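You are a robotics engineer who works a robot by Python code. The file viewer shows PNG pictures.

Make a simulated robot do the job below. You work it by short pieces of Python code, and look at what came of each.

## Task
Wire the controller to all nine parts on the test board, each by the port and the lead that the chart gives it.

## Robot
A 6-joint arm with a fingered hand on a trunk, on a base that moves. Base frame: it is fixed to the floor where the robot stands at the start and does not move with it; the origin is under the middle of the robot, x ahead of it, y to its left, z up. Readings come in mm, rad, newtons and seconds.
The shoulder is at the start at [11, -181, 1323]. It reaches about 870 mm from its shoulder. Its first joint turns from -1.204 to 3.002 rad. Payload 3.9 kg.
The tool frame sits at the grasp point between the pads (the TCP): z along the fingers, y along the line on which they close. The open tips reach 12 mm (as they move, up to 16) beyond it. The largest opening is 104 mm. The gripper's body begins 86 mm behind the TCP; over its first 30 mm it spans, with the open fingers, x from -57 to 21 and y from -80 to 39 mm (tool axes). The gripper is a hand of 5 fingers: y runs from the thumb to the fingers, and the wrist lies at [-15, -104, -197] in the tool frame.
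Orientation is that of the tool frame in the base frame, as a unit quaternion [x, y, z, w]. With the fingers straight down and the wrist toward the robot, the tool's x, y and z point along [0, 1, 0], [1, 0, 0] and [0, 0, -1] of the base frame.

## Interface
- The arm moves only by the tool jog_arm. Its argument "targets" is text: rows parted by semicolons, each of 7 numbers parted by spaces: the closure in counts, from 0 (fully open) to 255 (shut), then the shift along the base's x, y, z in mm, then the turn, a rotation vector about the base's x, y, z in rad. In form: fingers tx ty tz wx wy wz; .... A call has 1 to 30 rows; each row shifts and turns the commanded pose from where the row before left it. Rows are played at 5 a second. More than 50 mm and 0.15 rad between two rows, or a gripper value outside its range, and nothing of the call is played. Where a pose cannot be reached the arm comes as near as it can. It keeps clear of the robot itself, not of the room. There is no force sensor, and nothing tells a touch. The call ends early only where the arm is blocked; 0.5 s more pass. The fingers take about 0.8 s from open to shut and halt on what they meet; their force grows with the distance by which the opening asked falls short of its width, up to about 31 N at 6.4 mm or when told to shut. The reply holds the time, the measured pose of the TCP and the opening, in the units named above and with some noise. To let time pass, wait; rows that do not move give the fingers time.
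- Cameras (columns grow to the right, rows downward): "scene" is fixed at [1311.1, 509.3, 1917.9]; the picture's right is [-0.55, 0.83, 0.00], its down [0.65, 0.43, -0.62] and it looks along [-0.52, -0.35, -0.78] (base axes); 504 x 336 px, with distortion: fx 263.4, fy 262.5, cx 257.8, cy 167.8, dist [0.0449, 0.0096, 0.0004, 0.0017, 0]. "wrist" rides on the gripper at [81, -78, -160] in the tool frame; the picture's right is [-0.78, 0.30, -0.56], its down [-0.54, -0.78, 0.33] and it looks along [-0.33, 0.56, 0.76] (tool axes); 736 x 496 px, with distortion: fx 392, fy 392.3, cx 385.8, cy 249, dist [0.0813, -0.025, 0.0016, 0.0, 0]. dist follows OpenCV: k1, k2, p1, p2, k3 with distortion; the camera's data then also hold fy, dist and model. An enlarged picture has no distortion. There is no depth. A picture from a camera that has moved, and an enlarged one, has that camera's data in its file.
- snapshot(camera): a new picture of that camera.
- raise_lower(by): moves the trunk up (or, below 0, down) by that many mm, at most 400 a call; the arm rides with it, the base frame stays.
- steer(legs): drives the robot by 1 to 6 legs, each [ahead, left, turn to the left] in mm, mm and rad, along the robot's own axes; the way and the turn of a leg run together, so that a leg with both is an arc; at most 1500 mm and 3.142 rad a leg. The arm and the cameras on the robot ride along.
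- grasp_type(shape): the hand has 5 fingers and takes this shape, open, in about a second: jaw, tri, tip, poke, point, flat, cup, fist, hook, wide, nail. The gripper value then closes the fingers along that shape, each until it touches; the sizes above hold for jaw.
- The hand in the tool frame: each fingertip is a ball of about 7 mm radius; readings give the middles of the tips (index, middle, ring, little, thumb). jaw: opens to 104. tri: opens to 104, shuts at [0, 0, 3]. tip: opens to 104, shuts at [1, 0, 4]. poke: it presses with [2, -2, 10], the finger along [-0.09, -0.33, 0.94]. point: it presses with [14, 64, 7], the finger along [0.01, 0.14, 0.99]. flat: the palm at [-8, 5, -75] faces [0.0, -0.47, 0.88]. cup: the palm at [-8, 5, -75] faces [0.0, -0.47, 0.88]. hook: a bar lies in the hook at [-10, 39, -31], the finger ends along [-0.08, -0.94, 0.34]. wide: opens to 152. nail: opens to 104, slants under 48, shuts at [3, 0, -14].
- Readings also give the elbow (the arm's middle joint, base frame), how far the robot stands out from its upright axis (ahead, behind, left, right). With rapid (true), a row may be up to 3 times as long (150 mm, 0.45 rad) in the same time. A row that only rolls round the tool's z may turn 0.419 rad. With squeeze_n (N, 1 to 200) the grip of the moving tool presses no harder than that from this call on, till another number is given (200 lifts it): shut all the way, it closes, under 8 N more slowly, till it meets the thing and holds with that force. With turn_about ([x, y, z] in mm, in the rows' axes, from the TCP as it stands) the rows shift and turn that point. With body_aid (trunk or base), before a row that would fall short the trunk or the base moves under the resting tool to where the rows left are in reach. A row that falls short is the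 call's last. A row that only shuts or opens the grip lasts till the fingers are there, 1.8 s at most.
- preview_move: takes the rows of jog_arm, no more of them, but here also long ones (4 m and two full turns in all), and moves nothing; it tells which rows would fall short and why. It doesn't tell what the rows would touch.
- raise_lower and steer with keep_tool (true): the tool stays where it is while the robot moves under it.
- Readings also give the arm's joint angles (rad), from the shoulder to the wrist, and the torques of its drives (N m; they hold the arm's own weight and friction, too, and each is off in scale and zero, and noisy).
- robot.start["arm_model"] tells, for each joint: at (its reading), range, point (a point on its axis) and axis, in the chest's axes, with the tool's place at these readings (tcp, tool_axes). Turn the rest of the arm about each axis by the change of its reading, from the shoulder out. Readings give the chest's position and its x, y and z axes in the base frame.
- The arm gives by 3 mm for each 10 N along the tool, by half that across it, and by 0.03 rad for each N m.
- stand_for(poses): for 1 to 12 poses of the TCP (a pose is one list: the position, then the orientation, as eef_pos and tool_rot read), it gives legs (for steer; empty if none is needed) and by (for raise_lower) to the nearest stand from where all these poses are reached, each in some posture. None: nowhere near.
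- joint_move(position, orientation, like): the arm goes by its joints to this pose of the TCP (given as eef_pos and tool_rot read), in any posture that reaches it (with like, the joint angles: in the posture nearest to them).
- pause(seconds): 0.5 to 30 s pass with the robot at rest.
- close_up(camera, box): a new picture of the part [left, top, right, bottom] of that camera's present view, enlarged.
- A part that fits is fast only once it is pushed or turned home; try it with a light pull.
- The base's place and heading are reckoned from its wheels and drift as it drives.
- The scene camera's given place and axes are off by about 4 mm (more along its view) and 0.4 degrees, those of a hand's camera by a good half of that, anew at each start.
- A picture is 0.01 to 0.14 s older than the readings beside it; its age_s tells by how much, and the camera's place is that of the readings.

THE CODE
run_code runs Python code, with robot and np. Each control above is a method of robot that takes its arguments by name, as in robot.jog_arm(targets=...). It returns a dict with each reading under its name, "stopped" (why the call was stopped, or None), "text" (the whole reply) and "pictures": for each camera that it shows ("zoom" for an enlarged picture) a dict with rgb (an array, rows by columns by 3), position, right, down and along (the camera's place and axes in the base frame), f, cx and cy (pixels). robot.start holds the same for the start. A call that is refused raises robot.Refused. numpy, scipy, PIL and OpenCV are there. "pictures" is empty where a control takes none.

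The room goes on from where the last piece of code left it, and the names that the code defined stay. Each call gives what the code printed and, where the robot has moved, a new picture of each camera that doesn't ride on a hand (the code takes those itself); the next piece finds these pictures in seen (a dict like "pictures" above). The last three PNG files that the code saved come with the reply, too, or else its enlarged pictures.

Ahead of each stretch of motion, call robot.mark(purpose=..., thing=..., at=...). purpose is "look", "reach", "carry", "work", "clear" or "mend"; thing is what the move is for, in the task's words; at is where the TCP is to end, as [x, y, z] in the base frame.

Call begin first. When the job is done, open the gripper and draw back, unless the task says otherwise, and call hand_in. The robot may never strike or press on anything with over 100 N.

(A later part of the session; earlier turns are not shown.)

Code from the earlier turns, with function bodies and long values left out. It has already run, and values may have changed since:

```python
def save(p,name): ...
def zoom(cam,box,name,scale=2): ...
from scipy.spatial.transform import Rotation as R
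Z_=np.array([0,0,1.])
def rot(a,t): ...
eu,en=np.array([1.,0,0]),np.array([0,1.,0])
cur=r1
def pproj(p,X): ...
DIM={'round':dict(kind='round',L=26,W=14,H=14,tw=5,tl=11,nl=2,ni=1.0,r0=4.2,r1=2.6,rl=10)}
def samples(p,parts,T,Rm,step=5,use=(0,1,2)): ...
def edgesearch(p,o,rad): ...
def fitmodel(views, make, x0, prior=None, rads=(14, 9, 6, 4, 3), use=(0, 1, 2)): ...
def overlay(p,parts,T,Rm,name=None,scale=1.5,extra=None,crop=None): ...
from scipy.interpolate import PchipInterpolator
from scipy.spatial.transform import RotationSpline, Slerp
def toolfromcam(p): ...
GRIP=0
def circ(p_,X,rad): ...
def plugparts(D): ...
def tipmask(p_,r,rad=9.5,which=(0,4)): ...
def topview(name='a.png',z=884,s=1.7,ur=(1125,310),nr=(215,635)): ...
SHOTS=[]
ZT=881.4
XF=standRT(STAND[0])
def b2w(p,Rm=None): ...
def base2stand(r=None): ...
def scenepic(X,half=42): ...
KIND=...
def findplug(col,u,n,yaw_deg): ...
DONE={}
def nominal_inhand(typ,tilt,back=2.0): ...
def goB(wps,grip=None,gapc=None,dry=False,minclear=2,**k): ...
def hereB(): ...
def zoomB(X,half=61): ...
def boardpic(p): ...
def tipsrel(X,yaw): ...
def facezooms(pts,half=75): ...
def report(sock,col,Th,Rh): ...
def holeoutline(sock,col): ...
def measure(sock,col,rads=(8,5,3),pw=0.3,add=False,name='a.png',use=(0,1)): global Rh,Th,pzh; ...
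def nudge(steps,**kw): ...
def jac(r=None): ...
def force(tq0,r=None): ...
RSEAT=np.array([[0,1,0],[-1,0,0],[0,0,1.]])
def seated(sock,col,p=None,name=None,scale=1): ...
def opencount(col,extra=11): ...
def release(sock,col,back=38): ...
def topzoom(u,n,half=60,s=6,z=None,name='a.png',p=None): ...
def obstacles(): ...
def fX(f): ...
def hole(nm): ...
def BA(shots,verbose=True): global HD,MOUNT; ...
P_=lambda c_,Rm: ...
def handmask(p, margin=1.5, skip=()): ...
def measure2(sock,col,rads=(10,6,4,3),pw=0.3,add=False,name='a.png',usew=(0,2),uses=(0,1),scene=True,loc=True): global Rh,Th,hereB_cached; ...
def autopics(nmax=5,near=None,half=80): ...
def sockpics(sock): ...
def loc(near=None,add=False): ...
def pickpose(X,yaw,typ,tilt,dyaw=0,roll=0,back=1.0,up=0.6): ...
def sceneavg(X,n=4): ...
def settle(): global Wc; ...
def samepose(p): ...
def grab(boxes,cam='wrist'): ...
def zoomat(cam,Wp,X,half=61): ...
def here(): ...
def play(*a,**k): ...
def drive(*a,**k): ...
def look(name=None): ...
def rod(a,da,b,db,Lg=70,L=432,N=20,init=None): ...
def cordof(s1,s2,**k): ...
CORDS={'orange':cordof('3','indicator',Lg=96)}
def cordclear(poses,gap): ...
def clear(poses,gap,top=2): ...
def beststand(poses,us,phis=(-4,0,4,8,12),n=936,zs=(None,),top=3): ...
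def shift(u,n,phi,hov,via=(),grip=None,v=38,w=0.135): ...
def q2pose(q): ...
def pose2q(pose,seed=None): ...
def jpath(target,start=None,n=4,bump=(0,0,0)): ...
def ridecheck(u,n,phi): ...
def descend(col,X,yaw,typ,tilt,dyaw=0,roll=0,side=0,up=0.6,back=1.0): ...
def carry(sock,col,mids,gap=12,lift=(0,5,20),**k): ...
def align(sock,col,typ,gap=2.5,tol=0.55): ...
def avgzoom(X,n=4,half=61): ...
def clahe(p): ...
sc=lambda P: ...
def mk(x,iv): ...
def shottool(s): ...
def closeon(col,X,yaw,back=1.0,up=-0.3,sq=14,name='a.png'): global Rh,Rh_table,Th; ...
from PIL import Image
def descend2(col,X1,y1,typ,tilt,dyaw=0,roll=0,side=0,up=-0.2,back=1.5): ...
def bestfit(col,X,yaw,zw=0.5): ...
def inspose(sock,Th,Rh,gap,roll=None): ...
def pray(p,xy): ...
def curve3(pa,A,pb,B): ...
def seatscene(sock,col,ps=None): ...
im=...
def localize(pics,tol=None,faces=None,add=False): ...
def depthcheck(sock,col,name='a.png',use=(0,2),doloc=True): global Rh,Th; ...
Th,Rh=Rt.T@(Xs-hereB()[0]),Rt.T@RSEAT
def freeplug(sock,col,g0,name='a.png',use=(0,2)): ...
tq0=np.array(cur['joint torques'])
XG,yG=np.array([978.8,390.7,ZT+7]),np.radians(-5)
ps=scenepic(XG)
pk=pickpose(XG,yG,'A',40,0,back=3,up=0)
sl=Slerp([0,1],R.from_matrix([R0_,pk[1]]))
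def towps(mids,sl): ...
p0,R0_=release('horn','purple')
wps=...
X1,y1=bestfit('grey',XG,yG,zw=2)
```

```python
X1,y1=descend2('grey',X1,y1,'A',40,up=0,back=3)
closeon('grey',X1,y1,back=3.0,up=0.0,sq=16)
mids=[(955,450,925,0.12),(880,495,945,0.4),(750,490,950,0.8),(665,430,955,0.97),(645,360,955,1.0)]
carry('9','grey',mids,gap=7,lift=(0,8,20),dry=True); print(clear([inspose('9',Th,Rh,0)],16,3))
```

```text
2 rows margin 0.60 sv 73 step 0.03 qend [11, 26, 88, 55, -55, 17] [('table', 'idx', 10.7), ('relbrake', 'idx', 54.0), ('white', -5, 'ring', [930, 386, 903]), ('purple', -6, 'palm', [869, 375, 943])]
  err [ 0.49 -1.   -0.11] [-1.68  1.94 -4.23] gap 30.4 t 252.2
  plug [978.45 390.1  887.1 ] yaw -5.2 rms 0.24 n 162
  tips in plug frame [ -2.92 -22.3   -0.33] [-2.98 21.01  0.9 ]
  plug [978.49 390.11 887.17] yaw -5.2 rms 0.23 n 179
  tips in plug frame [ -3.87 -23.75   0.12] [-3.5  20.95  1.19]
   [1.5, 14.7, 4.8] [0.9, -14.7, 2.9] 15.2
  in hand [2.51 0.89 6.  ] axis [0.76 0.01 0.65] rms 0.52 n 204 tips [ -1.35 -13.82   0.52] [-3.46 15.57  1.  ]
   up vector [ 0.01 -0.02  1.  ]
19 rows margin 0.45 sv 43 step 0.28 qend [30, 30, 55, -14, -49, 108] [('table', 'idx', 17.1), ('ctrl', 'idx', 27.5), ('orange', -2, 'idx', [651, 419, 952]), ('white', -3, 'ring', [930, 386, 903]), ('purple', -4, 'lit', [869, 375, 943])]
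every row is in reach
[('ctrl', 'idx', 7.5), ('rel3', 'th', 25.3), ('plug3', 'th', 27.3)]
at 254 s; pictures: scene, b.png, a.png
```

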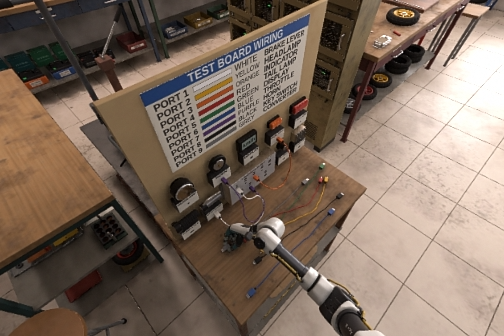

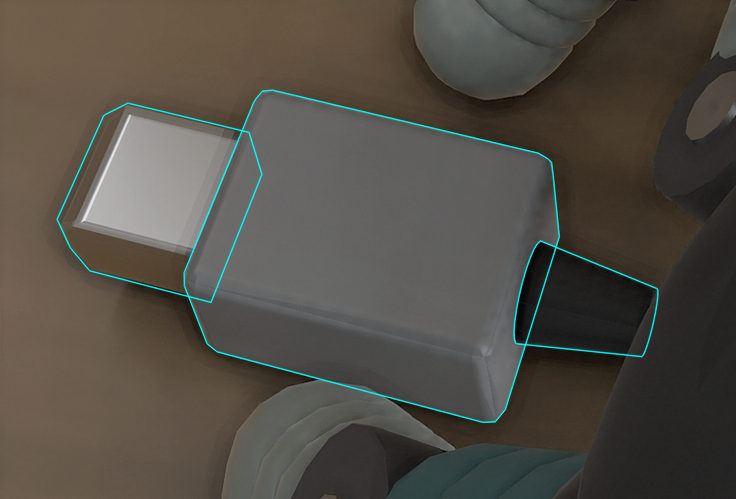

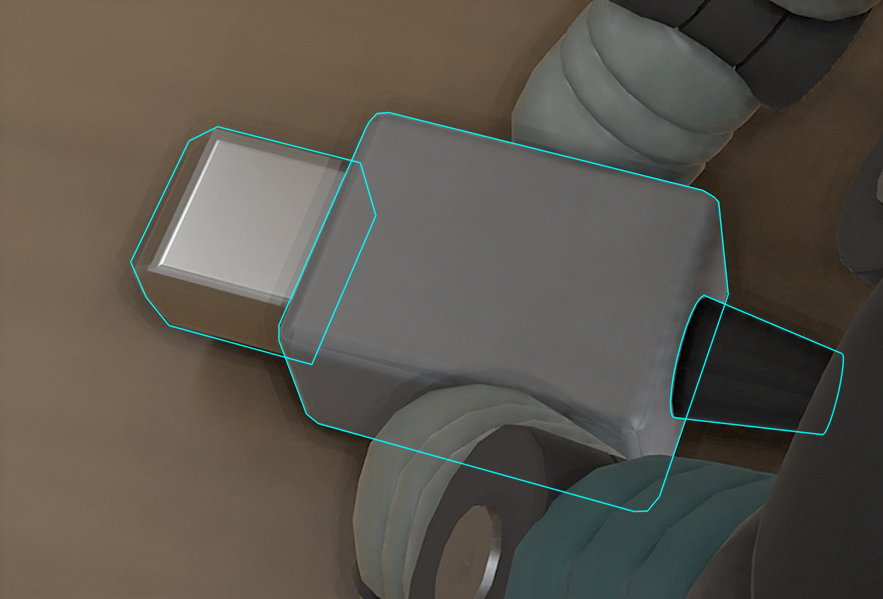

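```python
for mids in ([(960,440,950,0.1),(880,470,990,0.35),(750,480,975,0.7),(660,470,922,0.92),(645,400,918,1.0),(644,350,942,1.0)],[(960,440,950,0.15),(880,470,985,0.5),(750,480,965,0.9),(660,470,922,1),(645,400,918,1.0),(644,350,942,1.0)]):
    carry('9','grey',mids,gap=7,lift=(0,8,20),dry=True)
zoom('scene',[190,130,340,260],'a.png',1)
```

```text
20 rows margin -1.00 sv 5 step 0.39 qend [30, 30, 55, -14, -49, 108] [('table', 'idx', 16.3), ('ctrl', 'idx', 27.5), ('orange', -5, 'th', [678, 404, 960]), ('white', -4, 'ring', [930, 386, 903]), ('purple', -5, 'lit', [869, 375, 943])]
would fall short: row 9, 10 (row 9: the arm can't take that pose from this posture; short by 30.0 mm and 0.105 rad; another posture of the arm reaches the last pose; with body_aid the robot looks for a place from which the rows are in reach)
21 rows margin 0.39 sv 50 step 0.24 qend [30, 30, 55, -14, -49, 108] [('table', 'idx', 16.5), ('ctrl', 'idx', 27.5), ('orange', -7, 'mid', [621, 425, 957]), ('white', -4, 'ring', [930, 386, 903]), ('purple', -4, 'lit', [869, 375, 943])]
every row is in reach
at 254 s; pictures: scene, a.png
```

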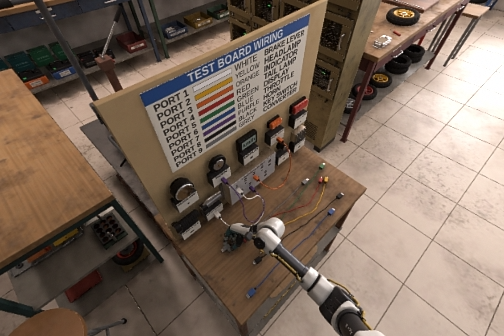

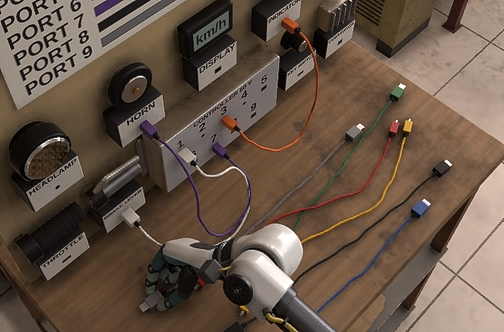

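```python
mids=[(960,440,950,0.15),(880,470,985,0.5),(750,480,965,0.9),(660,470,920,1),(645,400,915,1.0),(644,352,940,1.0)]
carry('9','grey',mids,gap=7,lift=(0,8,20))
e,a=measure2('9','grey',rads=(14,10,6,4,3),usew=(0,2),scene=False)
zoom('scene',[190,130,340,260],'c.png',1); save(Wc,'b.png')
```

```text
21 rows margin 0.39 sv 50 step 0.24 qend [30, 30, 55, -14, -49, 108] [('table', 'idx', 16.5), ('ctrl', 'idx', 27.5), ('orange', -8, 'mid', [621, 425, 957]), ('white', -4, 'ring', [930, 386, 903]), ('purple', -4, 'lit', [869, 375, 943])]
  err [ 0.83  0.43 -3.6 ] [ 0.52 -2.57  4.96] gap 14.5 t 258.6
   [-0.1, 14.3, 4.2] [-0.2, -15.3, 3.3]
  loc n 28 med 0.26 max 2.4 shift [1.11 0.81 1.72] d [0.54 0.29 1.18] [-0.31 -0.38  0.94] ['key', 'converter', '4', '9', '8']
  in hand [1.71 0.69 6.16] axis [ 0.77 -0.01  0.64] rms [(0.15, 130)] tips [ -2.81 -13.58   0.28] [-3.08 16.02  1.07]
  tip-hole (u,n,z) [ 3.16  8.34 -1.97] angles about (u,n,z) deg [-1.16  1.22  1.82]
at 259 s; pictures: scene, a.png, c.png, b.png
```

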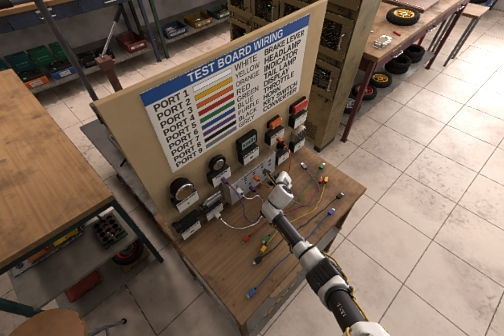

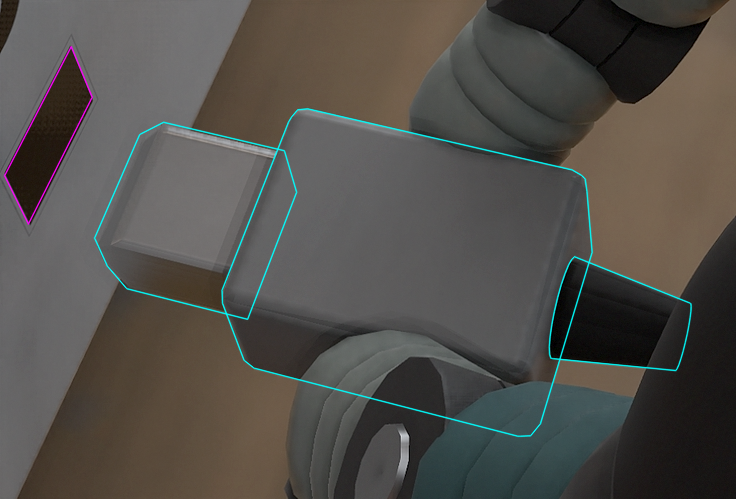

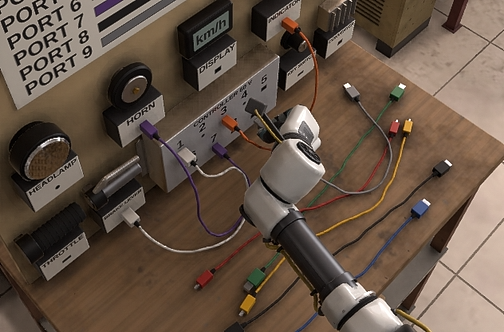

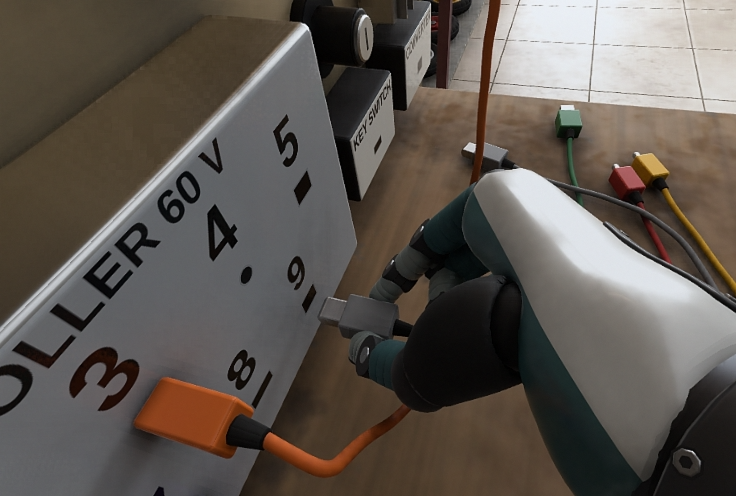

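```python
seated('3','orange',name='b.png')
robot.mark(purpose='work',thing='grey lead into port 9',at=b2w(inspose('9',Th,Rh,0)[0]).tolist())
nudge([(-2.1,-3.6,1.3),(-0.9,-3.2,0.5)])
e,a=measure2('9','grey',rads=(6,4,3),usew=(0,2),scene=False)
```

```text
seated? 3 orange offset [-0.4   0.54  0.87] deg [1.59 2.06 1.48] rms 0.36 n 324
  loc n 19 med 0.20 max 6.2 shift [-0.4   0.51 -0.78] d [0.12 0.73 0.4 ] [ 0.26 -0.48  0.79] ['key', '4', '9', '8', '5']
  in hand [1.73 0.65 6.12] axis [ 0.77 -0.01  0.64] rms [(0.14, 130)] tips [ -2.8  -13.62   0.24] [-3.09 15.98  1.02]
  tip-hole (u,n,z) [-0.74  1.58  0.  ] angles about (u,n,z) deg [-1.2   1.17  1.79]
at 260 s; pictures: scene, b.png, a.png
```

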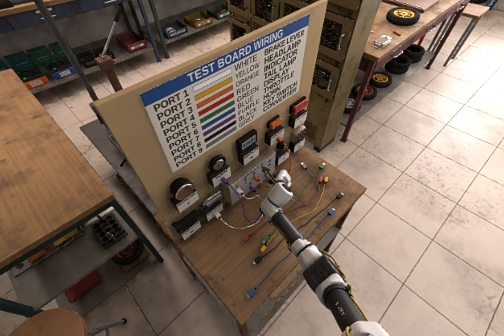

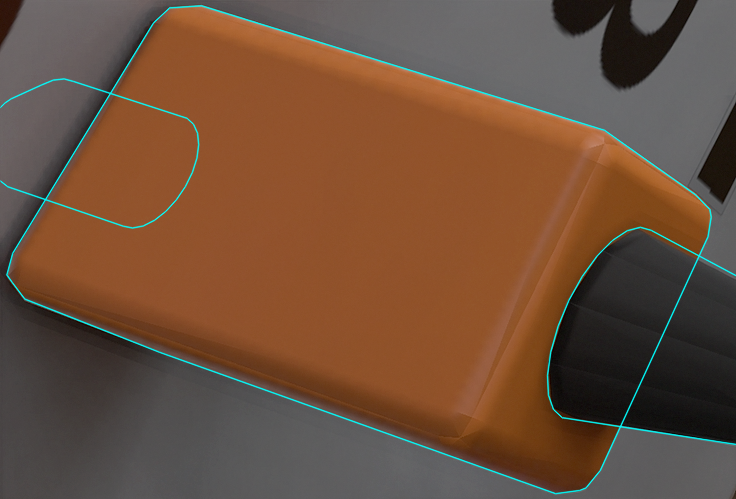

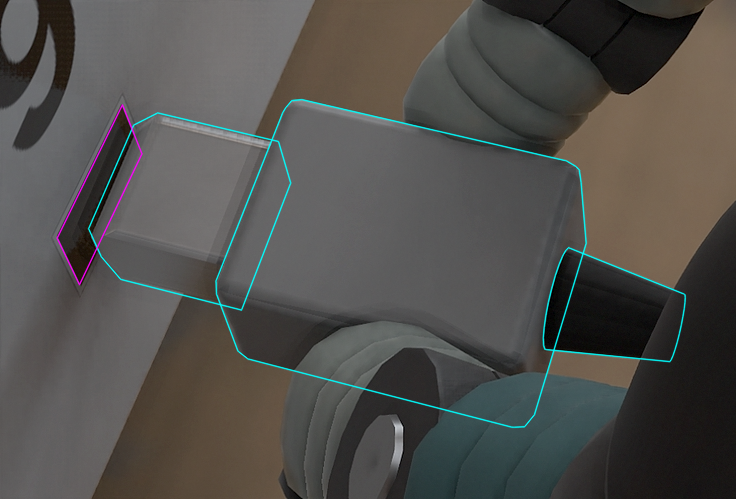

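```python
def depth2(sock,col,g0,name='a.png',use=(0,2)):
    global Th,Rh
    loc(hole(sock)); D=DIM[KIND[col]]; parts=plugparts(D); h=hole(sock); pt,Rt=hereB(); ft=np.array(cur['fingertips'])
    p=zoomB(h+en*(14+g0)); a_,b_=toolfromcam(p); p['mask']=tipmask(p,cur,which=(4,))+[pproj(p,circ(p,a_+b_@ft[0],6.0))]; p=boardpic(p); best=None; a0=R.from_matrix(Rt@Rh@RSEAT.T).as_rotvec()
    def mk(x,iv):
        Rp=R.from_rotvec(x[3:6]).as_matrix()@RSEAT; return parts,h+[x[0],0,x[2]]-Rp[:,0]*(13+x[1]),Rp
    for g in (g0-2,g0,g0+2,g0+4):
        for aa in (a0,[0,0,0.06],[0,0,-0.06]):
            try: x,e,n=fitmodel([p],mk,np.r_[0,max(g,0),0,aa],lambda x:np.r_[x[0]*8,x[2]*8,x[3:6]*8],use=use,rads=(12,7,4,3)); o=samples(p,*mk(x,0),use=use); sc=edgesearch(p,o,1.5)[1].mean()-0.3*e-0.3*np.abs(x[3:]).max()
            except Exception: continue
            if np.isfinite(sc) and (best is None or sc>best[0]): best=(sc,x,e)
    sc,x,e=best; _,T,Rp=mk(x,0); Th,Rh=Rt.T@(T-pt),Rt.T@Rp; overlay(p,*mk(x,0),name=name,scale=1)
    print('  gap %.2f off'%x[1],x[[0,2]],'lean deg',np.degrees(x[3:]),'rms %.2f score %.2f'%(e,sc),'tips',(ft[0]-Th)@Rh,(ft[4]-Th)@Rh,'F',force(tq0)[0]); return x[1],np.degrees(x[3:])
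tq0=np.array(cur['joint torques'])
nudge([(0.7,-1.0,0),(0.1,-2,-0.1),(0.4,-3,-0.3),(0.5,-3.5,-0.4),(0.4,-3.5,-0.3)],squeeze_n=18)
g,l=depth2('9','grey',6)
```

```text
loc n 19 med 0.15 max 1.6 shift [ 0.82 -1.32  0.02] d [ 0.88 -0.55  0.43] [-0.88 -0.71 -0.62] ['key', '4', '8', '5']
  gap 6.32 off [-0.13 -0.01] lean deg [-1.74  0.06  5.21] rms 0.27 score 0.68 tips [ -1.36 -12.03   1.25] [-0.96 14.72  1.5 ] F [ 0.72 -6.54 -0.7 ]
at 261 s; pictures: scene, a.png
```

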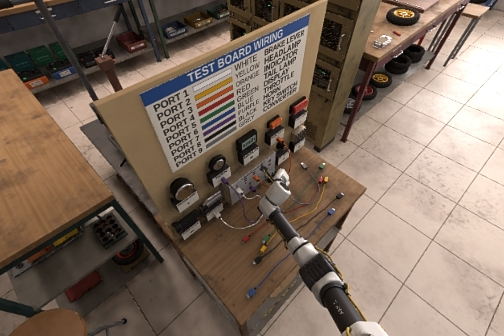

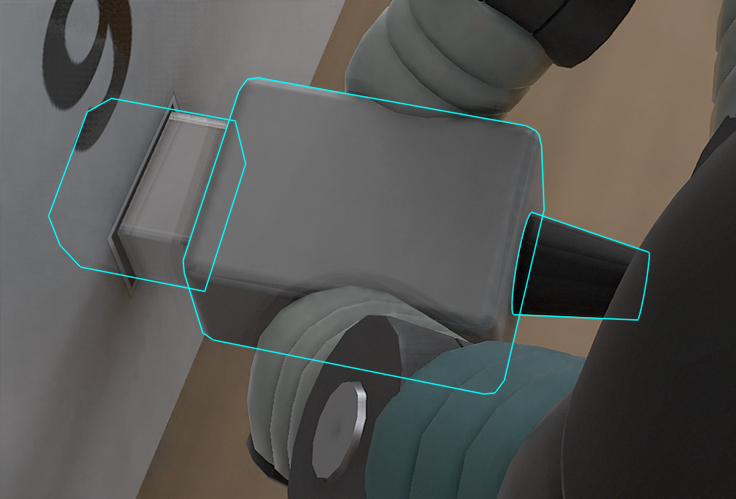

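```python
nudge([(1.6,-1.5,0.4),(0.6,-4,-0.2),(0.6,-4,-0.4),(0.4,-3.5,-0.3)])
g,l=depth2('9','grey',0.5)
```

```text
loc n 27 med 0.23 max 2.6 shift [-0.07 -0.2  -1.54] d [ 0.74 -0.68 -1.1 ] [ 0.77 -0.66  0.38] ['key', 'converter', '4', '8']
  gap 4.63 off [-0.19  0.03] lean deg [-2.56 -0.38  5.61] rms 0.27 score 0.49 tips [  2.51 -12.14   1.21] [-0.69 14.19 -0.58] F [ -0.01 -19.79  -3.57]
at 263 s; pictures: scene, a.png
```

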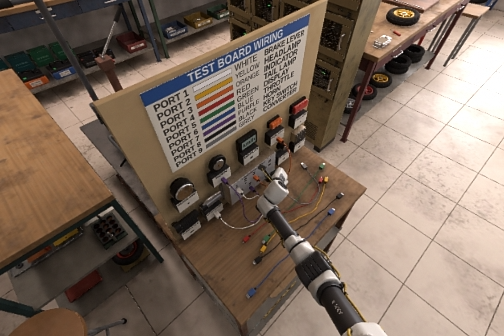

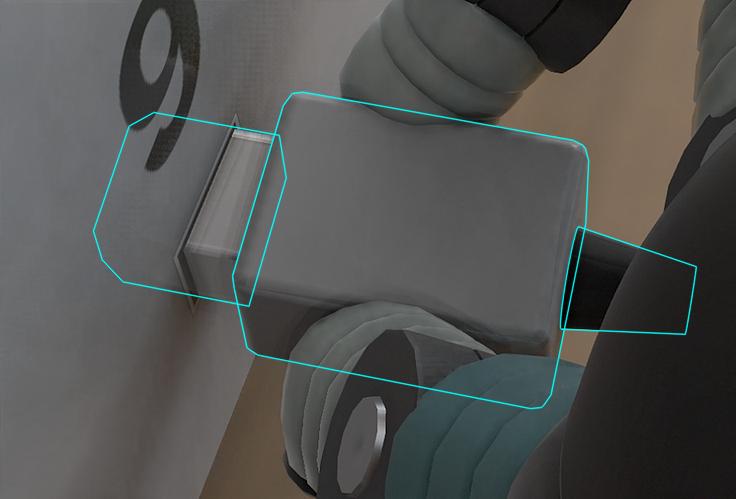

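```python
def twist(steps,about,**kw):
    # steps: (du,dn,dz, deg about u,n,z) in the board frame, turning about the given board point
    p=hereB()[0]; rows=[]
    for s in steps:
        w=np.radians(s[3:6]); d=np.array(s[:3],float)+R.from_rotvec(w).as_matrix()@(p-about)-(p-about); p=p+d; about=about+np.array(s[:3],float)
        rows.append([GRIP,*(XF[0].T@d),*(XF[0].T@w)])
    return play(rows,force=True,**kw)
print(cur['fingertips'])
twist([(0.3,3.5,0.4,0.7,0,-2.5),(0.3,3,0.4,0.7,0,-2.5)],hole('9'))
g,l=depth2('9','grey',4.5)
```

```text
[[-0.1, 14.2, 4.5], [-8.1, -2.4, -58.5], [-24.6, -4.0, -66.3], [-37.0, -6.4, -70.0], [-5.1, -11.8, 2.1]]
  loc n 25 med 0.34 max 25.5 shift [-0.08  0.88  1.21] d [0.57 0.2  0.12] [0.9  1.38 0.62] ['key', '4', '5', '8']
  gap 4.55 off [ 0.01 -0.09] lean deg [-2.02  0.25  1.94] rms 0.27 score 0.60 tips [  0.99 -12.34   1.77] [ 0.23 14.68  1.27] F [ 5.06 -7.15 -0.66]
at 263 s; pictures: scene, a.png
```

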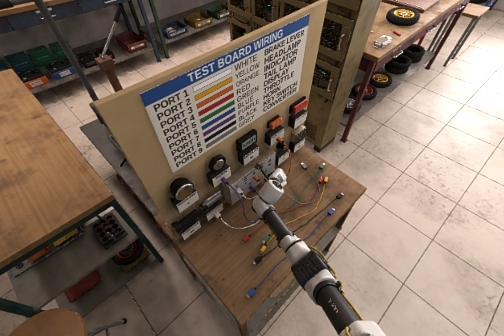

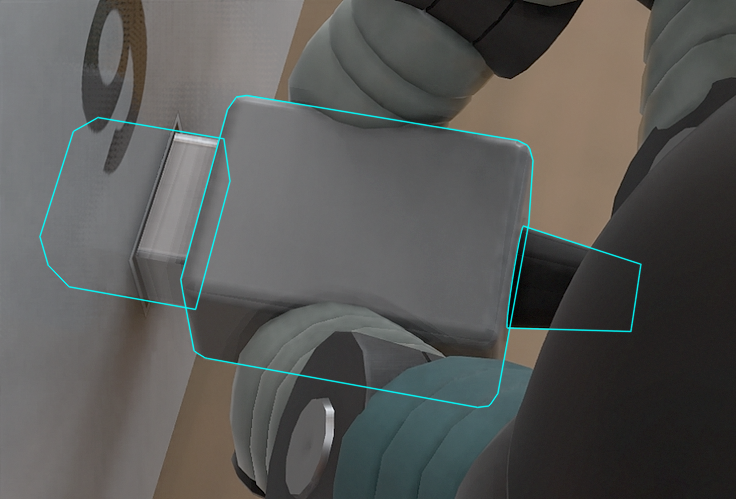

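```python
twist([(0,-3.5,0.3,0,0,-1.0),(0,-3.5,0.1,0,0,-1.0),(0,-3,0,0,0,-0.5)],hole('9'))
g,l=depth2('9','grey',1.5)
```

```text
loc n 20 med 0.36 max 2.0 shift [-0.03 -0.75  0.26] d [ 0.48 -0.51  0.37] [0.32 0.29 0.13] ['4', '5']
  gap 0.18 off [-0.03  0.02] lean deg [-0.08  1.56  1.34] rms 0.16 score 0.59 tips [  2.24 -12.26   1.53] [ 0.56 15.78  0.4 ] F [  6.09 -13.1   -0.25]
at 265 s; pictures: scene, a.png
```

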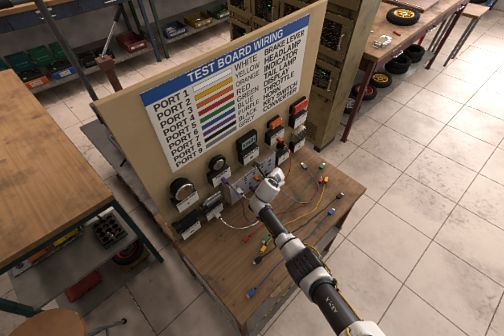

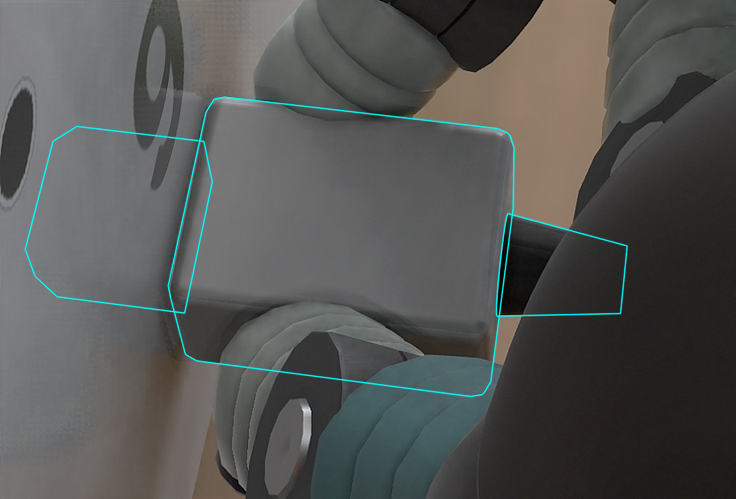

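```python
nudge([(-1.5,7.5,0)])
p0,R0_=release('9','grey')
goB([(p0+[0,14,22],R0_),(p0+[0,50,62],R0_),(p0+[0,110,90],R0_)],minclear=-8)
loc(hole('9')); seated('9','grey',name='a.png'); save(Wc,'c.png'); topview('b.png')
```

```text
6 rows margin 0.64 sv 55 step 0.21 qend [14, 43, 91, -3, -78, 115] [('plug9', 'idx', 0.9), ('ctrl', 'th', 1.8)]
  err [1.46 1.57 1.76] [-3.48 -2.64  1.19] gap 32.1 t 268.3
  loc n 35 med 0.31 max 2.2 shift [-0.4  -0.67 -0.81] d [ 0.09 -1.01 -0.56] [-1.43  0.55 -0.13] ['key', 'converter', '5', '4']
  seated? 9 grey offset [0.17 0.11 0.11] deg [-0.25  1.86 -0.03] rms 0.20 n 145
at 268 s; pictures: scene, a.png, c.png, b.png
```

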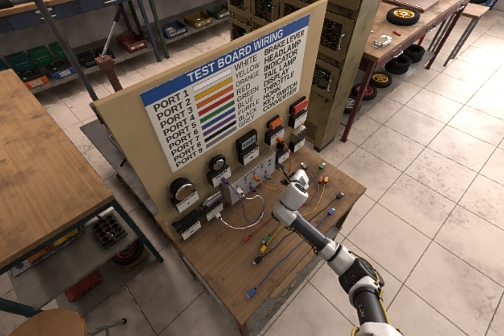

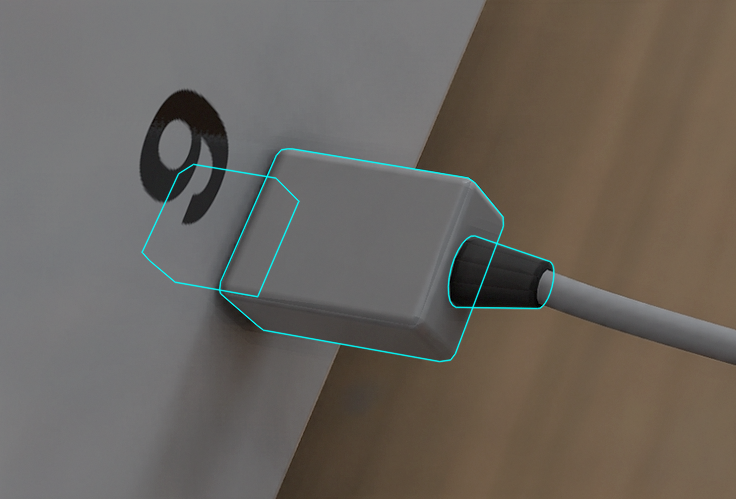

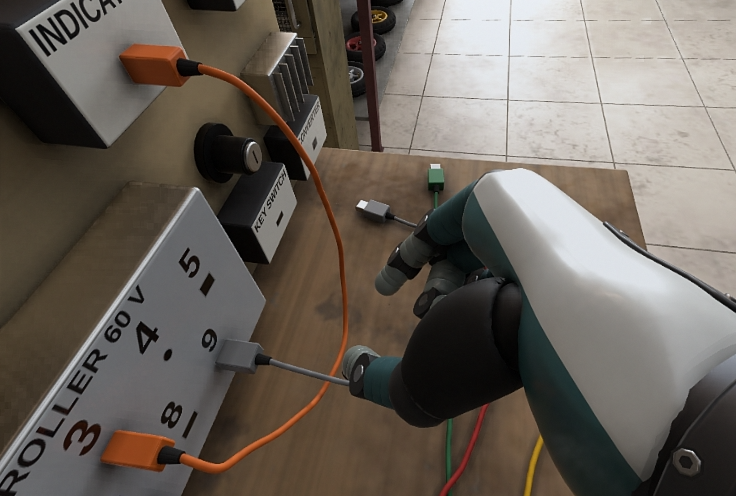

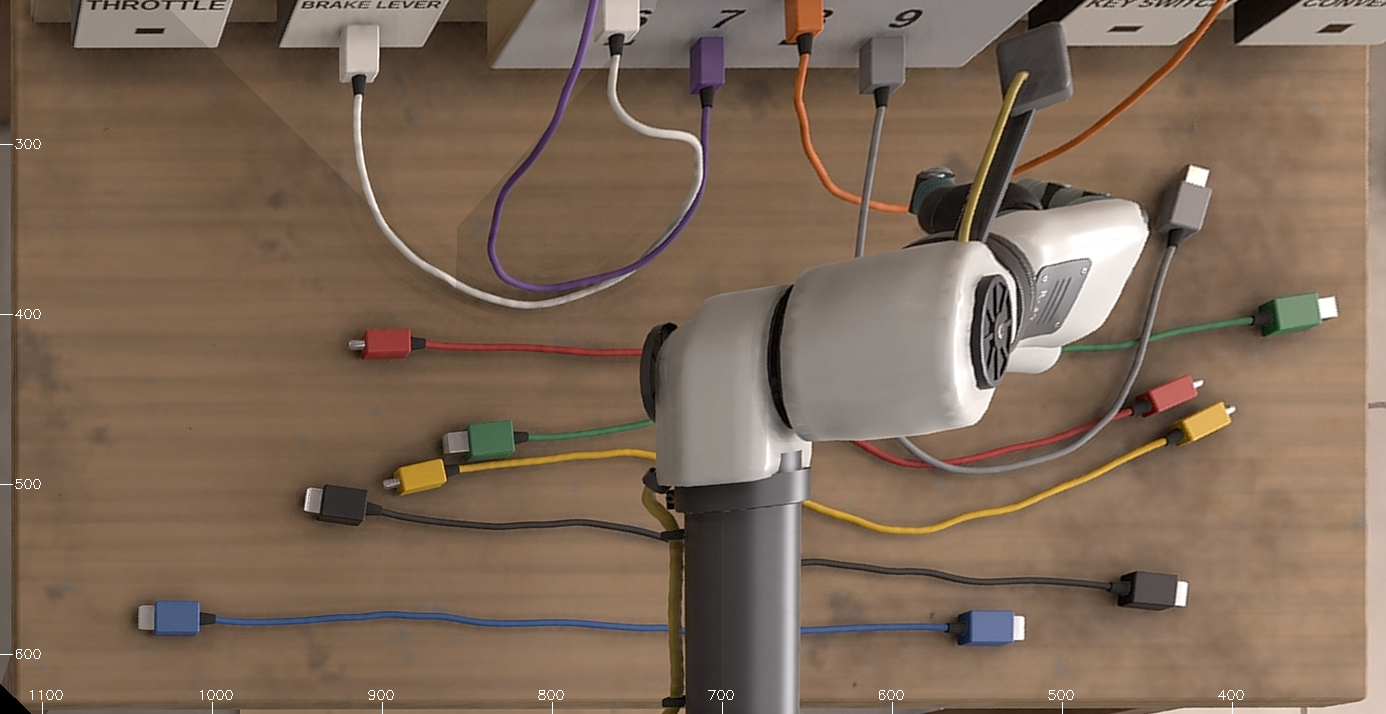

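```python
XG,yG,im=findplug('grey',428,337,253); Image.fromarray(im).save('a.png')
CORDS['orange']=np.array([(715.6,310,1008),(716,335,995),(700,362,965),(665,385,940),(625,392,950),(585,385,1000),(566,360,1070),(565,330,1112),(565.6,298,1125.)]); CORDS['orange']=PchipInterpolator(np.arange(9),CORDS['orange'])(np.linspace(0,8,25))
pk=pickpose(XG,yG,'A',40,0,back=3,up=0); Thn,Rhn=nominal_inhand('A',40,3); ip=inspose('converter',Thn,Rhn,0); sl=Slerp([0,1],R.from_matrix([pk[1],ip[1]]))
print(clear([pk,(pk[0]+[0,0,24],pk[1])],30,3),clear([ip],16,3))
path=[(pk[0]+[10,50,70],pk[1]),(pk[0]+[0,0,24],pk[1]),pk,(np.array([395,330,935.]),sl(0.8).as_matrix()),ip]
for u in range(650,1101,50): print(beststand(path,[u],phis=(-8,-4,0,4,8,12),n=942,top=2))
print(hereB()[0],base2stand())
```

```text
grey [431.25 336.29] yaw 251.7 rms 0.22
[('table', 'idx', 10.8), ('relindicator', 'cam', 47.6), ('plugindicator', 'cam', 55.3), ('orange', 7, 'cam', [566, 355, 1079])] [('converter', 'idx', 8.0), ('converter^', 'idx', 23.5), ('tail', 'cam', 40.5)]
[(650, 12, 1323, 0.03, 88), (650, 8, 1323, -0.04, 83)]
[(700, 12, 1323, 0.15, 90), (700, 8, 1323, 0.08, 86)]
[(750, 12, 1323, 0.26, 90), (750, 8, 1323, 0.2, 86)]
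[(800, 12, 1323, 0.39, 89), (800, 8, 1323, 0.33, 85)]
[(850, 12, 1323, 0.46, 86), (850, 8, 1323, 0.45, 82)]
[(900, 12, 1323, 0.51, 81), (900, 8, 1323, 0.55, 75)]
[(950, 12, 1323, 0.58, 70), (950, 8, 1323, 0.62, 62)]
[(1000, 12, 1323, 0.54, 42), (1000, 8, 1323, 0.35, 24)]
[(1050, -8, 1323, -1.0, 23), (1050, -4, 1323, -1.0, 2)]
[(1100, -8, 1323, -1.0, 10), (1100, -4, 1323, -1.0, 6)]
[ 648.35  397.2  1048.63] (np.float64(1198.86963872235), np.float64(943.380088672073), np.float64(0.09191990873743627), 1323.3)
at 268 s; pictures: a.png
```

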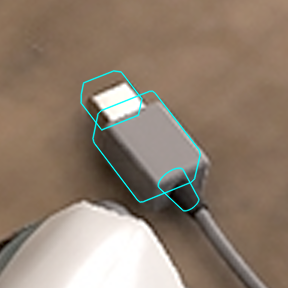

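```python
XG=np.array([428.5,338,ZT+7]); XK,yK,im=findplug('black',452,562,178); Image.fromarray(im).save('a.png')
pkk=pickpose(XK,yK,'B',49,0,back=3,up=0); Tb,Rb=nominal_inhand('B',49,3); ipk=inspose('key',Tb,Rb,0); slk=Slerp([0,1],R.from_matrix([pkk[1],ipk[1]]))
pathk=[(pkk[0]+[0,0,24],pkk[1]),pkk,(np.array([480,480,950.]),slk(0.5).as_matrix()),(np.array([503,370,945.]),slk(0.97).as_matrix()),ipk]
print(clear([ipk],16,4))
for u in range(750,1001,25): print(beststand(pathk,[u],phis=(0,4,8,12,16),n=945,top=2),beststand(pathk[:2],[u],phis=(0,4,8,12,16),n=945,top=1),beststand(pathk[3:],[u],phis=(0,4,8,12,16),n=945,top=1))
```

```text
black [453.18 562.77] yaw 173.8 rms 0.19
[('key', 'idx', 9.0), ('key^', 'lit', 16.4), ('ctrl', 'idx', 49.6), ('board', 'idx', 51.2)]
[(750, 16, 1323, -0.02, 46), (750, 12, 1323, -0.1, 59)] [(750, 16, 1323, -0.02, 89)] [(750, 4, 1323, 0.6, 75)]
[(775, 16, 1323, 0.08, 36), (775, 12, 1323, 0.0, 53)] [(775, 16, 1323, 0.08, 90)] [(775, 4, 1323, 0.66, 72)]
[(800, 12, 1323, 0.1, 49), (800, 16, 1323, 0.18, 15)] [(800, 16, 1323, 0.18, 89)] [(800, 4, 1323, 0.71, 67)]
[(825, 8, 1323, 0.12, 54), (825, 12, 1323, 0.2, 33)] [(825, 16, 1323, 0.29, 85)] [(825, 4, 1323, 0.76, 61)]
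[(850, 8, 1323, 0.21, 45), (850, 4, 1323, 0.13, 54)] [(850, 12, 1323, 0.3, 87)] [(850, 8, 1323, 0.85, 57)]
[(875, 4, 1323, 0.22, 44), (875, 0, 1323, 0.14, 33)] [(875, 8, 1323, 0.31, 88)] [(875, 8, 1323, 0.77, 49)]
[(900, 4, 1323, 0.31, 28), (900, 8, 1323, 0.41, 16)] [(900, 4, 1323, 0.31, 86)] [(900, 12, 1323, 0.72, 43)]
[(925, 0, 1323, -1.0, 27), (925, 4, 1323, -1.0, 6)] [(925, 4, 1323, 0.4, 86)] [(925, 16, 1323, 0.44, 35)]
[(950, 0, 1323, -1.0, 5), (950, 4, 1323, -1.0, 24)] [(950, 4, 1323, 0.49, 84)] [(950, 16, 1323, 0.43, 18)]
[(975, 0, 1323, -1.0, 25), (975, 4, 1323, -1.0, 17)] [(975, 0, 1323, 0.46, 83)] [(975, 0, 1323, -1.0, 25)]
[(1000, 0, 1323, -1.0, 27), (1000, 4, 1323, -1.0, 0)] [(1000, 0, 1323, 0.53, 82)] [(1000, 0, 1323, -1.0, 27)]
at 268 s; pictures: a.png
```

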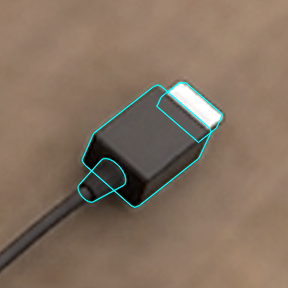

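```python
pk=pickpose(XG,yG,'A',40,0,back=3,up=0)
ridecheck(850,945,8)
robot.mark(purpose='reach',thing='grey lead, other plug',at=b2w(pk[0]).tolist())
drive(850,945,8)
loc(hole('converter')); print(hereB()[0]); save(Wc,'b.png')
```

```text
ride to [ 326.15  373.18 1048.63] [('rel3', 'th', 90.4), ('plug3', 'th', 96.9), ('orange', 6, 'th', [569, 370, 1048])]
stand [ 852.76  946.61    0.13 1323.5 ] hand [ 322.05  376.53 1048.55]
  loc n 7 med 0.68 max 7.5 shift [-0.17  1.97 -1.53] d [-0.    0.   -0.22] [ 0.21 -0.71  0.01] ['converter']
[ 323.09  376.48 1048.81]
at 271 s; pictures: scene, b.png
```

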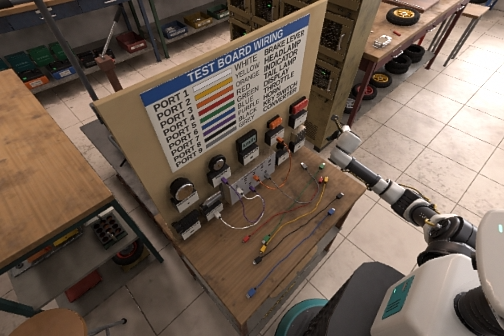

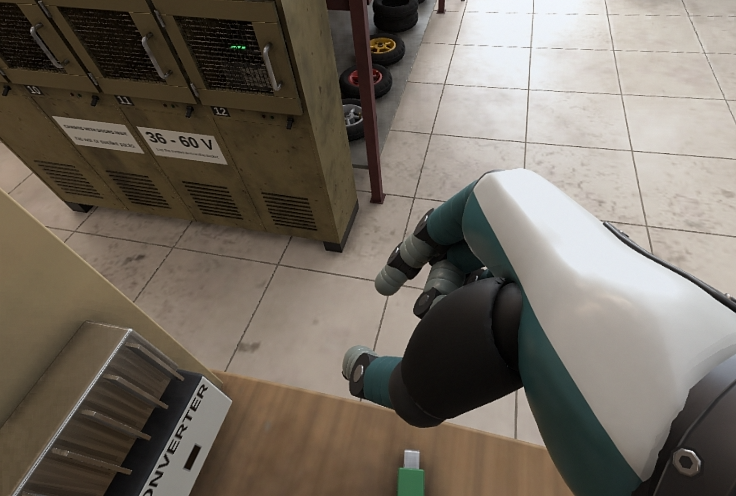

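```python
XG,yG,im=findplug('grey',428.5,338,252)
pk=pickpose(XG,yG,'A',40,0,back=3,up=0); h=hereB(); sl=Slerp([0,1],R.from_matrix([h[1],pk[1]]))
goB([(pk[0]+[-22,14,68],sl(0.75).as_matrix()),(pk[0]+[0,0,20],pk[1])],grip=opencount('grey'))
SHOTS.pop(); loc(hole('converter')); X1,y1=bestfit('grey',XG,yG,zw=2); save(Wc,'a.png')
```

```text
grey [432.29 339.72] yaw 252.6 rms 0.24
7 rows margin 0.46 sv 74 step 0.13 qend [23, 14, 65, -38, -73, 132] [('table', 'idx', 30.8), ('relindicator', 'cam', 53.0)]
  err [-2.56 -0.52  1.44] [-1.98  4.26 -2.41] gap 31.8 t 273.3
  loc n 13 med 0.67 max 7.3 shift [ 1.32  0.62 -0.33] d [ 0.   0.  -0.3] [ 0.03 -0.57 -0.02] ['converter']
  plug [432.3  339.98 888.03] yaw 253.8 rms 0.11
  tips in plug frame [ -4.28 -24.04  19.52] [-3.49 19.66 20.51]
at 273 s; pictures: scene, b.png, a.png
```

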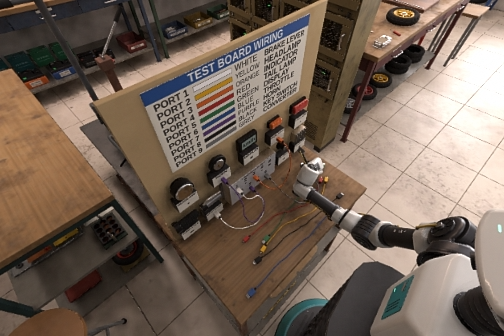

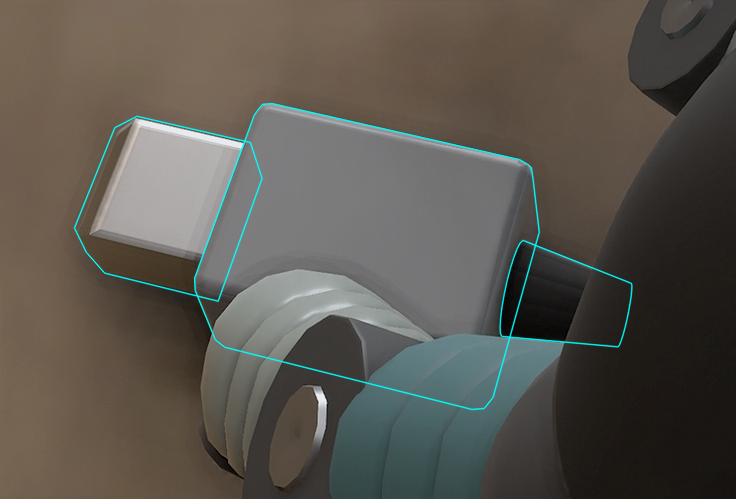

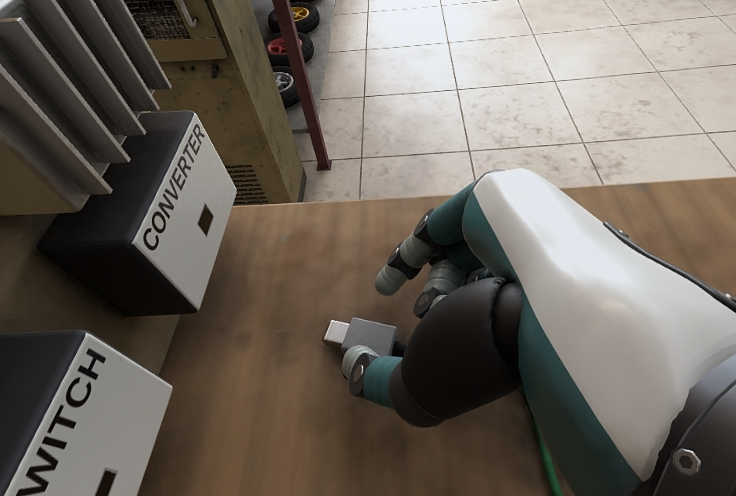

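```python
X1,y1=descend2('grey',X1,y1,'A',40,up=0,back=3)
closeon('grey',X1,y1,back=3.0,up=0.0,sq=16,name='c.png')
mids=[(402,328,932,0.75)]
carry('converter','grey',mids,gap=7,lift=(-3,2,18))
e,a=measure2('converter','grey',rads=(14,10,6,4,3),usew=(0,2),scene=False)
```

```text
4 rows margin 0.46 sv 84 step 0.03 qend [23, 14, 62, -38, -69, 133] [('table', 'idx', 10.5), ('relindicator', 'cam', 53.8)]
  err [ 2.02  0.81 -0.65] [ 4.85 -2.79  4.12] gap 30.9 t 274.6
  plug [433.85 340.77 887.28] yaw 252.3 rms 0.40 n 146
  tips in plug frame [ -2.78 -19.92  -0.92] [-4.29 20.15  0.08]
   [1.3, 14.2, 3.3] [0.9, -15.5, 1.9] 22.7
  in hand [ 4.62 -0.59  3.34] axis [0.64 0.06 0.77] rms 0.60 n 195 tips [ -1.3  -14.84  -2.84] [-4.35 14.72 -1.61]
   up vector [-0.03 -0.18  0.98]
6 rows margin 0.46 sv 70 step 0.12 qend [20, 26, 66, -22, -46, 122] [('table', 'idx', 15.2), ('converter', 'idx', 26.2)]
  err [-1.43  1.62  0.22] [-1.4  -4.68 -3.95] gap 15.5 t 277.1
   [0.8, 13.7, 3.6] [1.2, -14.8, 3.4]
  loc n 10 med 0.98 max 8.1 shift [-0.06  0.51 -0.26] d [ 0.06  0.3  -0.57] [ 0.48 -1.16 -0.06] ['converter']
  in hand [3.14 0.47 7.01] axis [ 0.77 -0.02  0.64] rms [(0.27, 129)] tips [ -4.27 -13.09   1.56] [-3.47 15.39  1.  ]
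  tip-hole (u,n,z) [-0.37  7.83  0.95] angles about (u,n,z) deg [-10.15  -3.68   4.37]
at 277 s; pictures: scene, b.png, c.png, a.png
```

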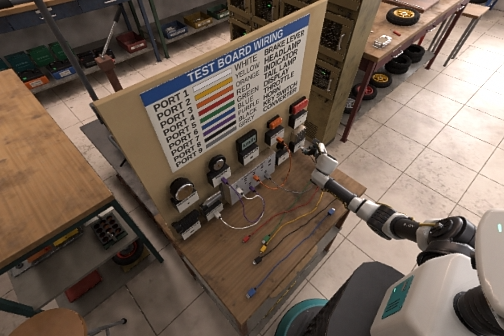

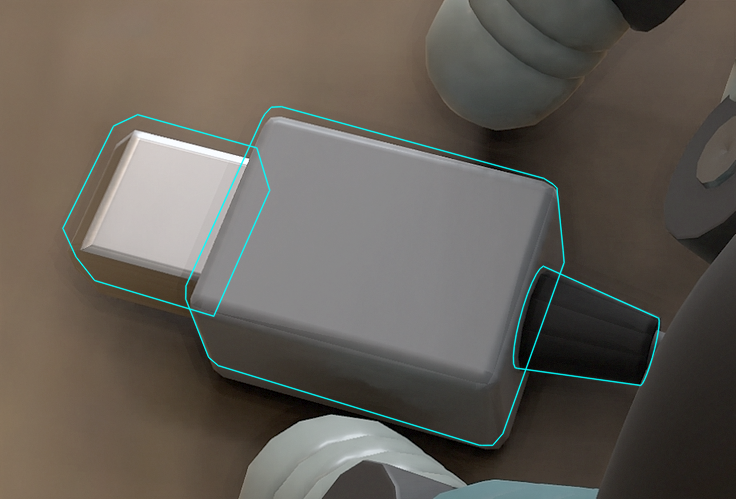

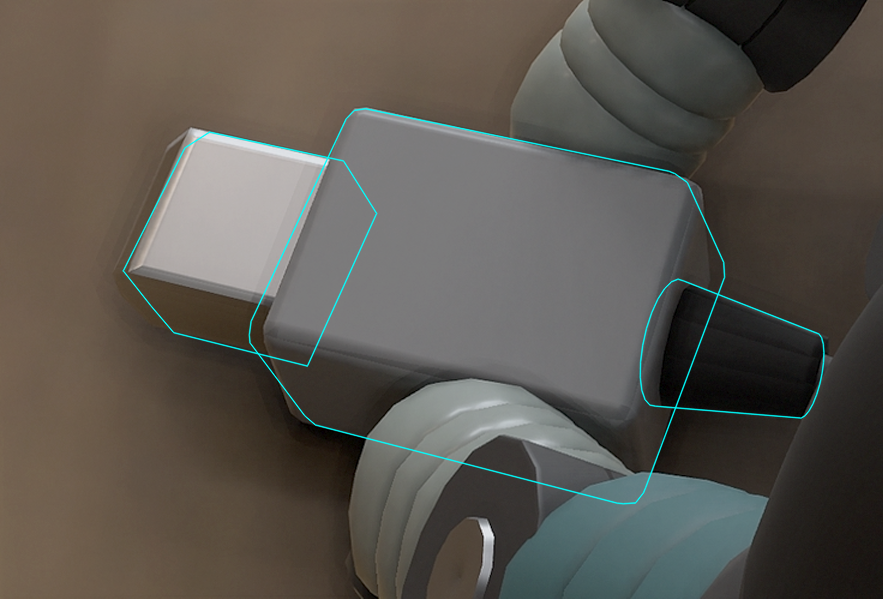

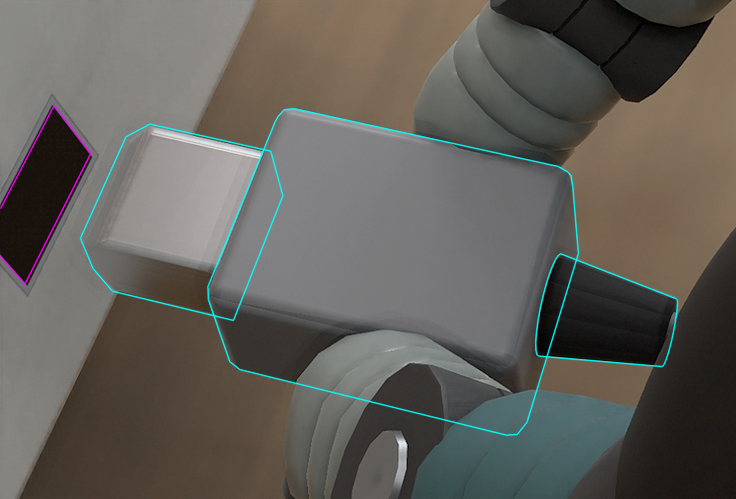

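```python
robot.mark(purpose='work',thing='grey lead into converter',at=b2w(inspose('converter',Th,Rh,0)[0]).tolist())
goB([inspose('converter',Th,Rh,13+3.5)],v=8,gapc=16,minclear=0)
e,a=measure2('converter','grey',rads=(8,6,4,3),usew=(0,2),scene=False)
def closeon(col,X,yaw,back=3.0,up=0,sq=16,name='a.png',tol=1.0):
    global Th,Rh
    p,Rm=hereB(); ft=np.array(cur['fingertips']); Rp=rot(Z_,yaw); m=(p+Rm@(ft[0]+ft[4])/2-X)@Rp; d=Rp@(np.array([-back,0,up])-m)
    assert np.abs(d).max()<5
    if np.abs(d).max()>tol: play([[GRIP,*(XF[0].T@d),0,0,0]],force=True)
    play([[255,0,0,0,0,0,0]],squeeze_n=sq,force=True); print('  ',cur['fingertips'][0],cur['fingertips'][4],cur['finger_gap'])
    p0,R0_=hereB(); ft=np.array(cur['fingertips']); Rn=R0_.T@Rp; Tn=(ft[0]+ft[4])/2+Rn@np.array([back,0,-1.0]); D=DIM[KIND[col]]; parts=plugparts(D)
    look(); pz=zoomB(p0+R0_@Tn); a_,b_=toolfromcam(pz); pz['mask']=tipmask(pz,cur,which=(4,))+[pproj(pz,circ(pz,a_+b_@ft[0],6.0))]; best=None
    def mk(x,iv): return parts,a_+b_@(Tn+Rn@x[:3]),b_@Rn@R.from_rotvec(x[3:6]).as_matrix()
    for x0 in ([0,0,0],[1.5,0,0],[-1.5,0,0],[0,0,1.2]):
        for rads in ((16,10,6,4,3),(7,4,3)):
            x,e,n=fitmodel([pz],mk,np.r_[x0,0,0,0],lambda x:np.r_[x[:3]*0.3,x[3:6]*[25,40,8]],use=(0,2),rads=rads); sc=edgesearch(pz,samples(pz,*mk(x,0),use=(0,2)),1.5)[1].mean()-0.3*e-np.abs(x[3:]).max()
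            if best is None or sc>best[0]: best=(sc,x,e)
    sc,x,e=best; Th,Rh=Tn+Rn@x[:3],Rn@R.from_rotvec(x[3:6]).as_matrix(); overlay(pz,*mk(x,0),name=name,scale=1)
    print('  in hand',Th,'dev deg',np.degrees(x[3:]),'rms %.2f score %.2f'%(e,sc),'tips',(ft[0]-Th)@Rh,(ft[4]-Th)@Rh)
```

```text
4 rows margin 0.63 sv 71 step 0.08 qend [27, 23, 62, -25, -59, 115] [('converter', 'idx', 25.5), ('converter^', 'idx', 37.0)]
  err [ 0.36  0.55 -0.16] [2.67 4.68 5.99] gap 16.7 t 278.6
  loc n 9 med 0.58 max 6.1 shift [-0.41 -0.92  0.78] d [-0.25 -0.53  0.21] [-0.21 -0.01 -0.81] ['converter']
  in hand [3.14 0.34 6.97] axis [0.77 0.   0.64] rms [(0.24, 125)] tips [ -3.91 -13.34   1.41] [-3.82 15.16  1.18]
  tip-hole (u,n,z) [-0.73  3.16  0.9 ] angles about (u,n,z) deg [-0.24  1.01 -1.16]
at 279 s; pictures: scene, a.png
```

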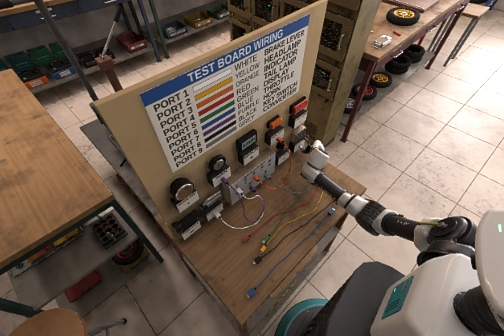

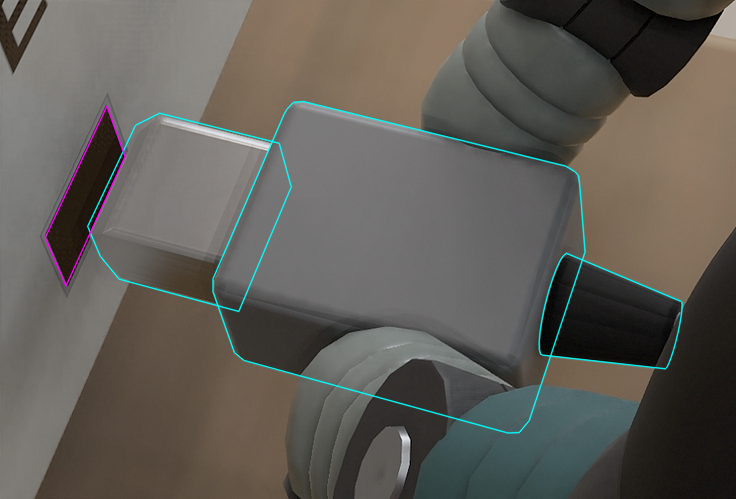

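```python
tq0=np.array(cur['joint torques'])
nudge([(0.65,-2.0,-0.8),(0.05,-2.2,-0.05)])
e,a=measure2('converter','grey',rads=(6,4,3),usew=(0,2),scene=False); print(force(tq0)[0])
p=avgzoom(hole('converter')+en*4,half=45); Image.fromarray(clahe(p)).save('b.png')
```

```text
loc n 8 med 0.75 max 5.9 shift [-0.44 -0.   -0.8 ] d [-0.5  -0.39 -0.59] [-0.12 -0.4   0.18] []
  in hand [3.15 0.33 6.96] axis [0.77 0.   0.64] rms [(0.26, 126)] tips [ -3.9  -13.35   1.42] [-3.83 15.15  1.13]
  tip-hole (u,n,z) [-0.08 -1.41 -0.67] angles about (u,n,z) deg [-0.27  0.72 -1.12]
[1.37 1.54 0.93]
at 279 s; pictures: scene, a.png, b.png
```

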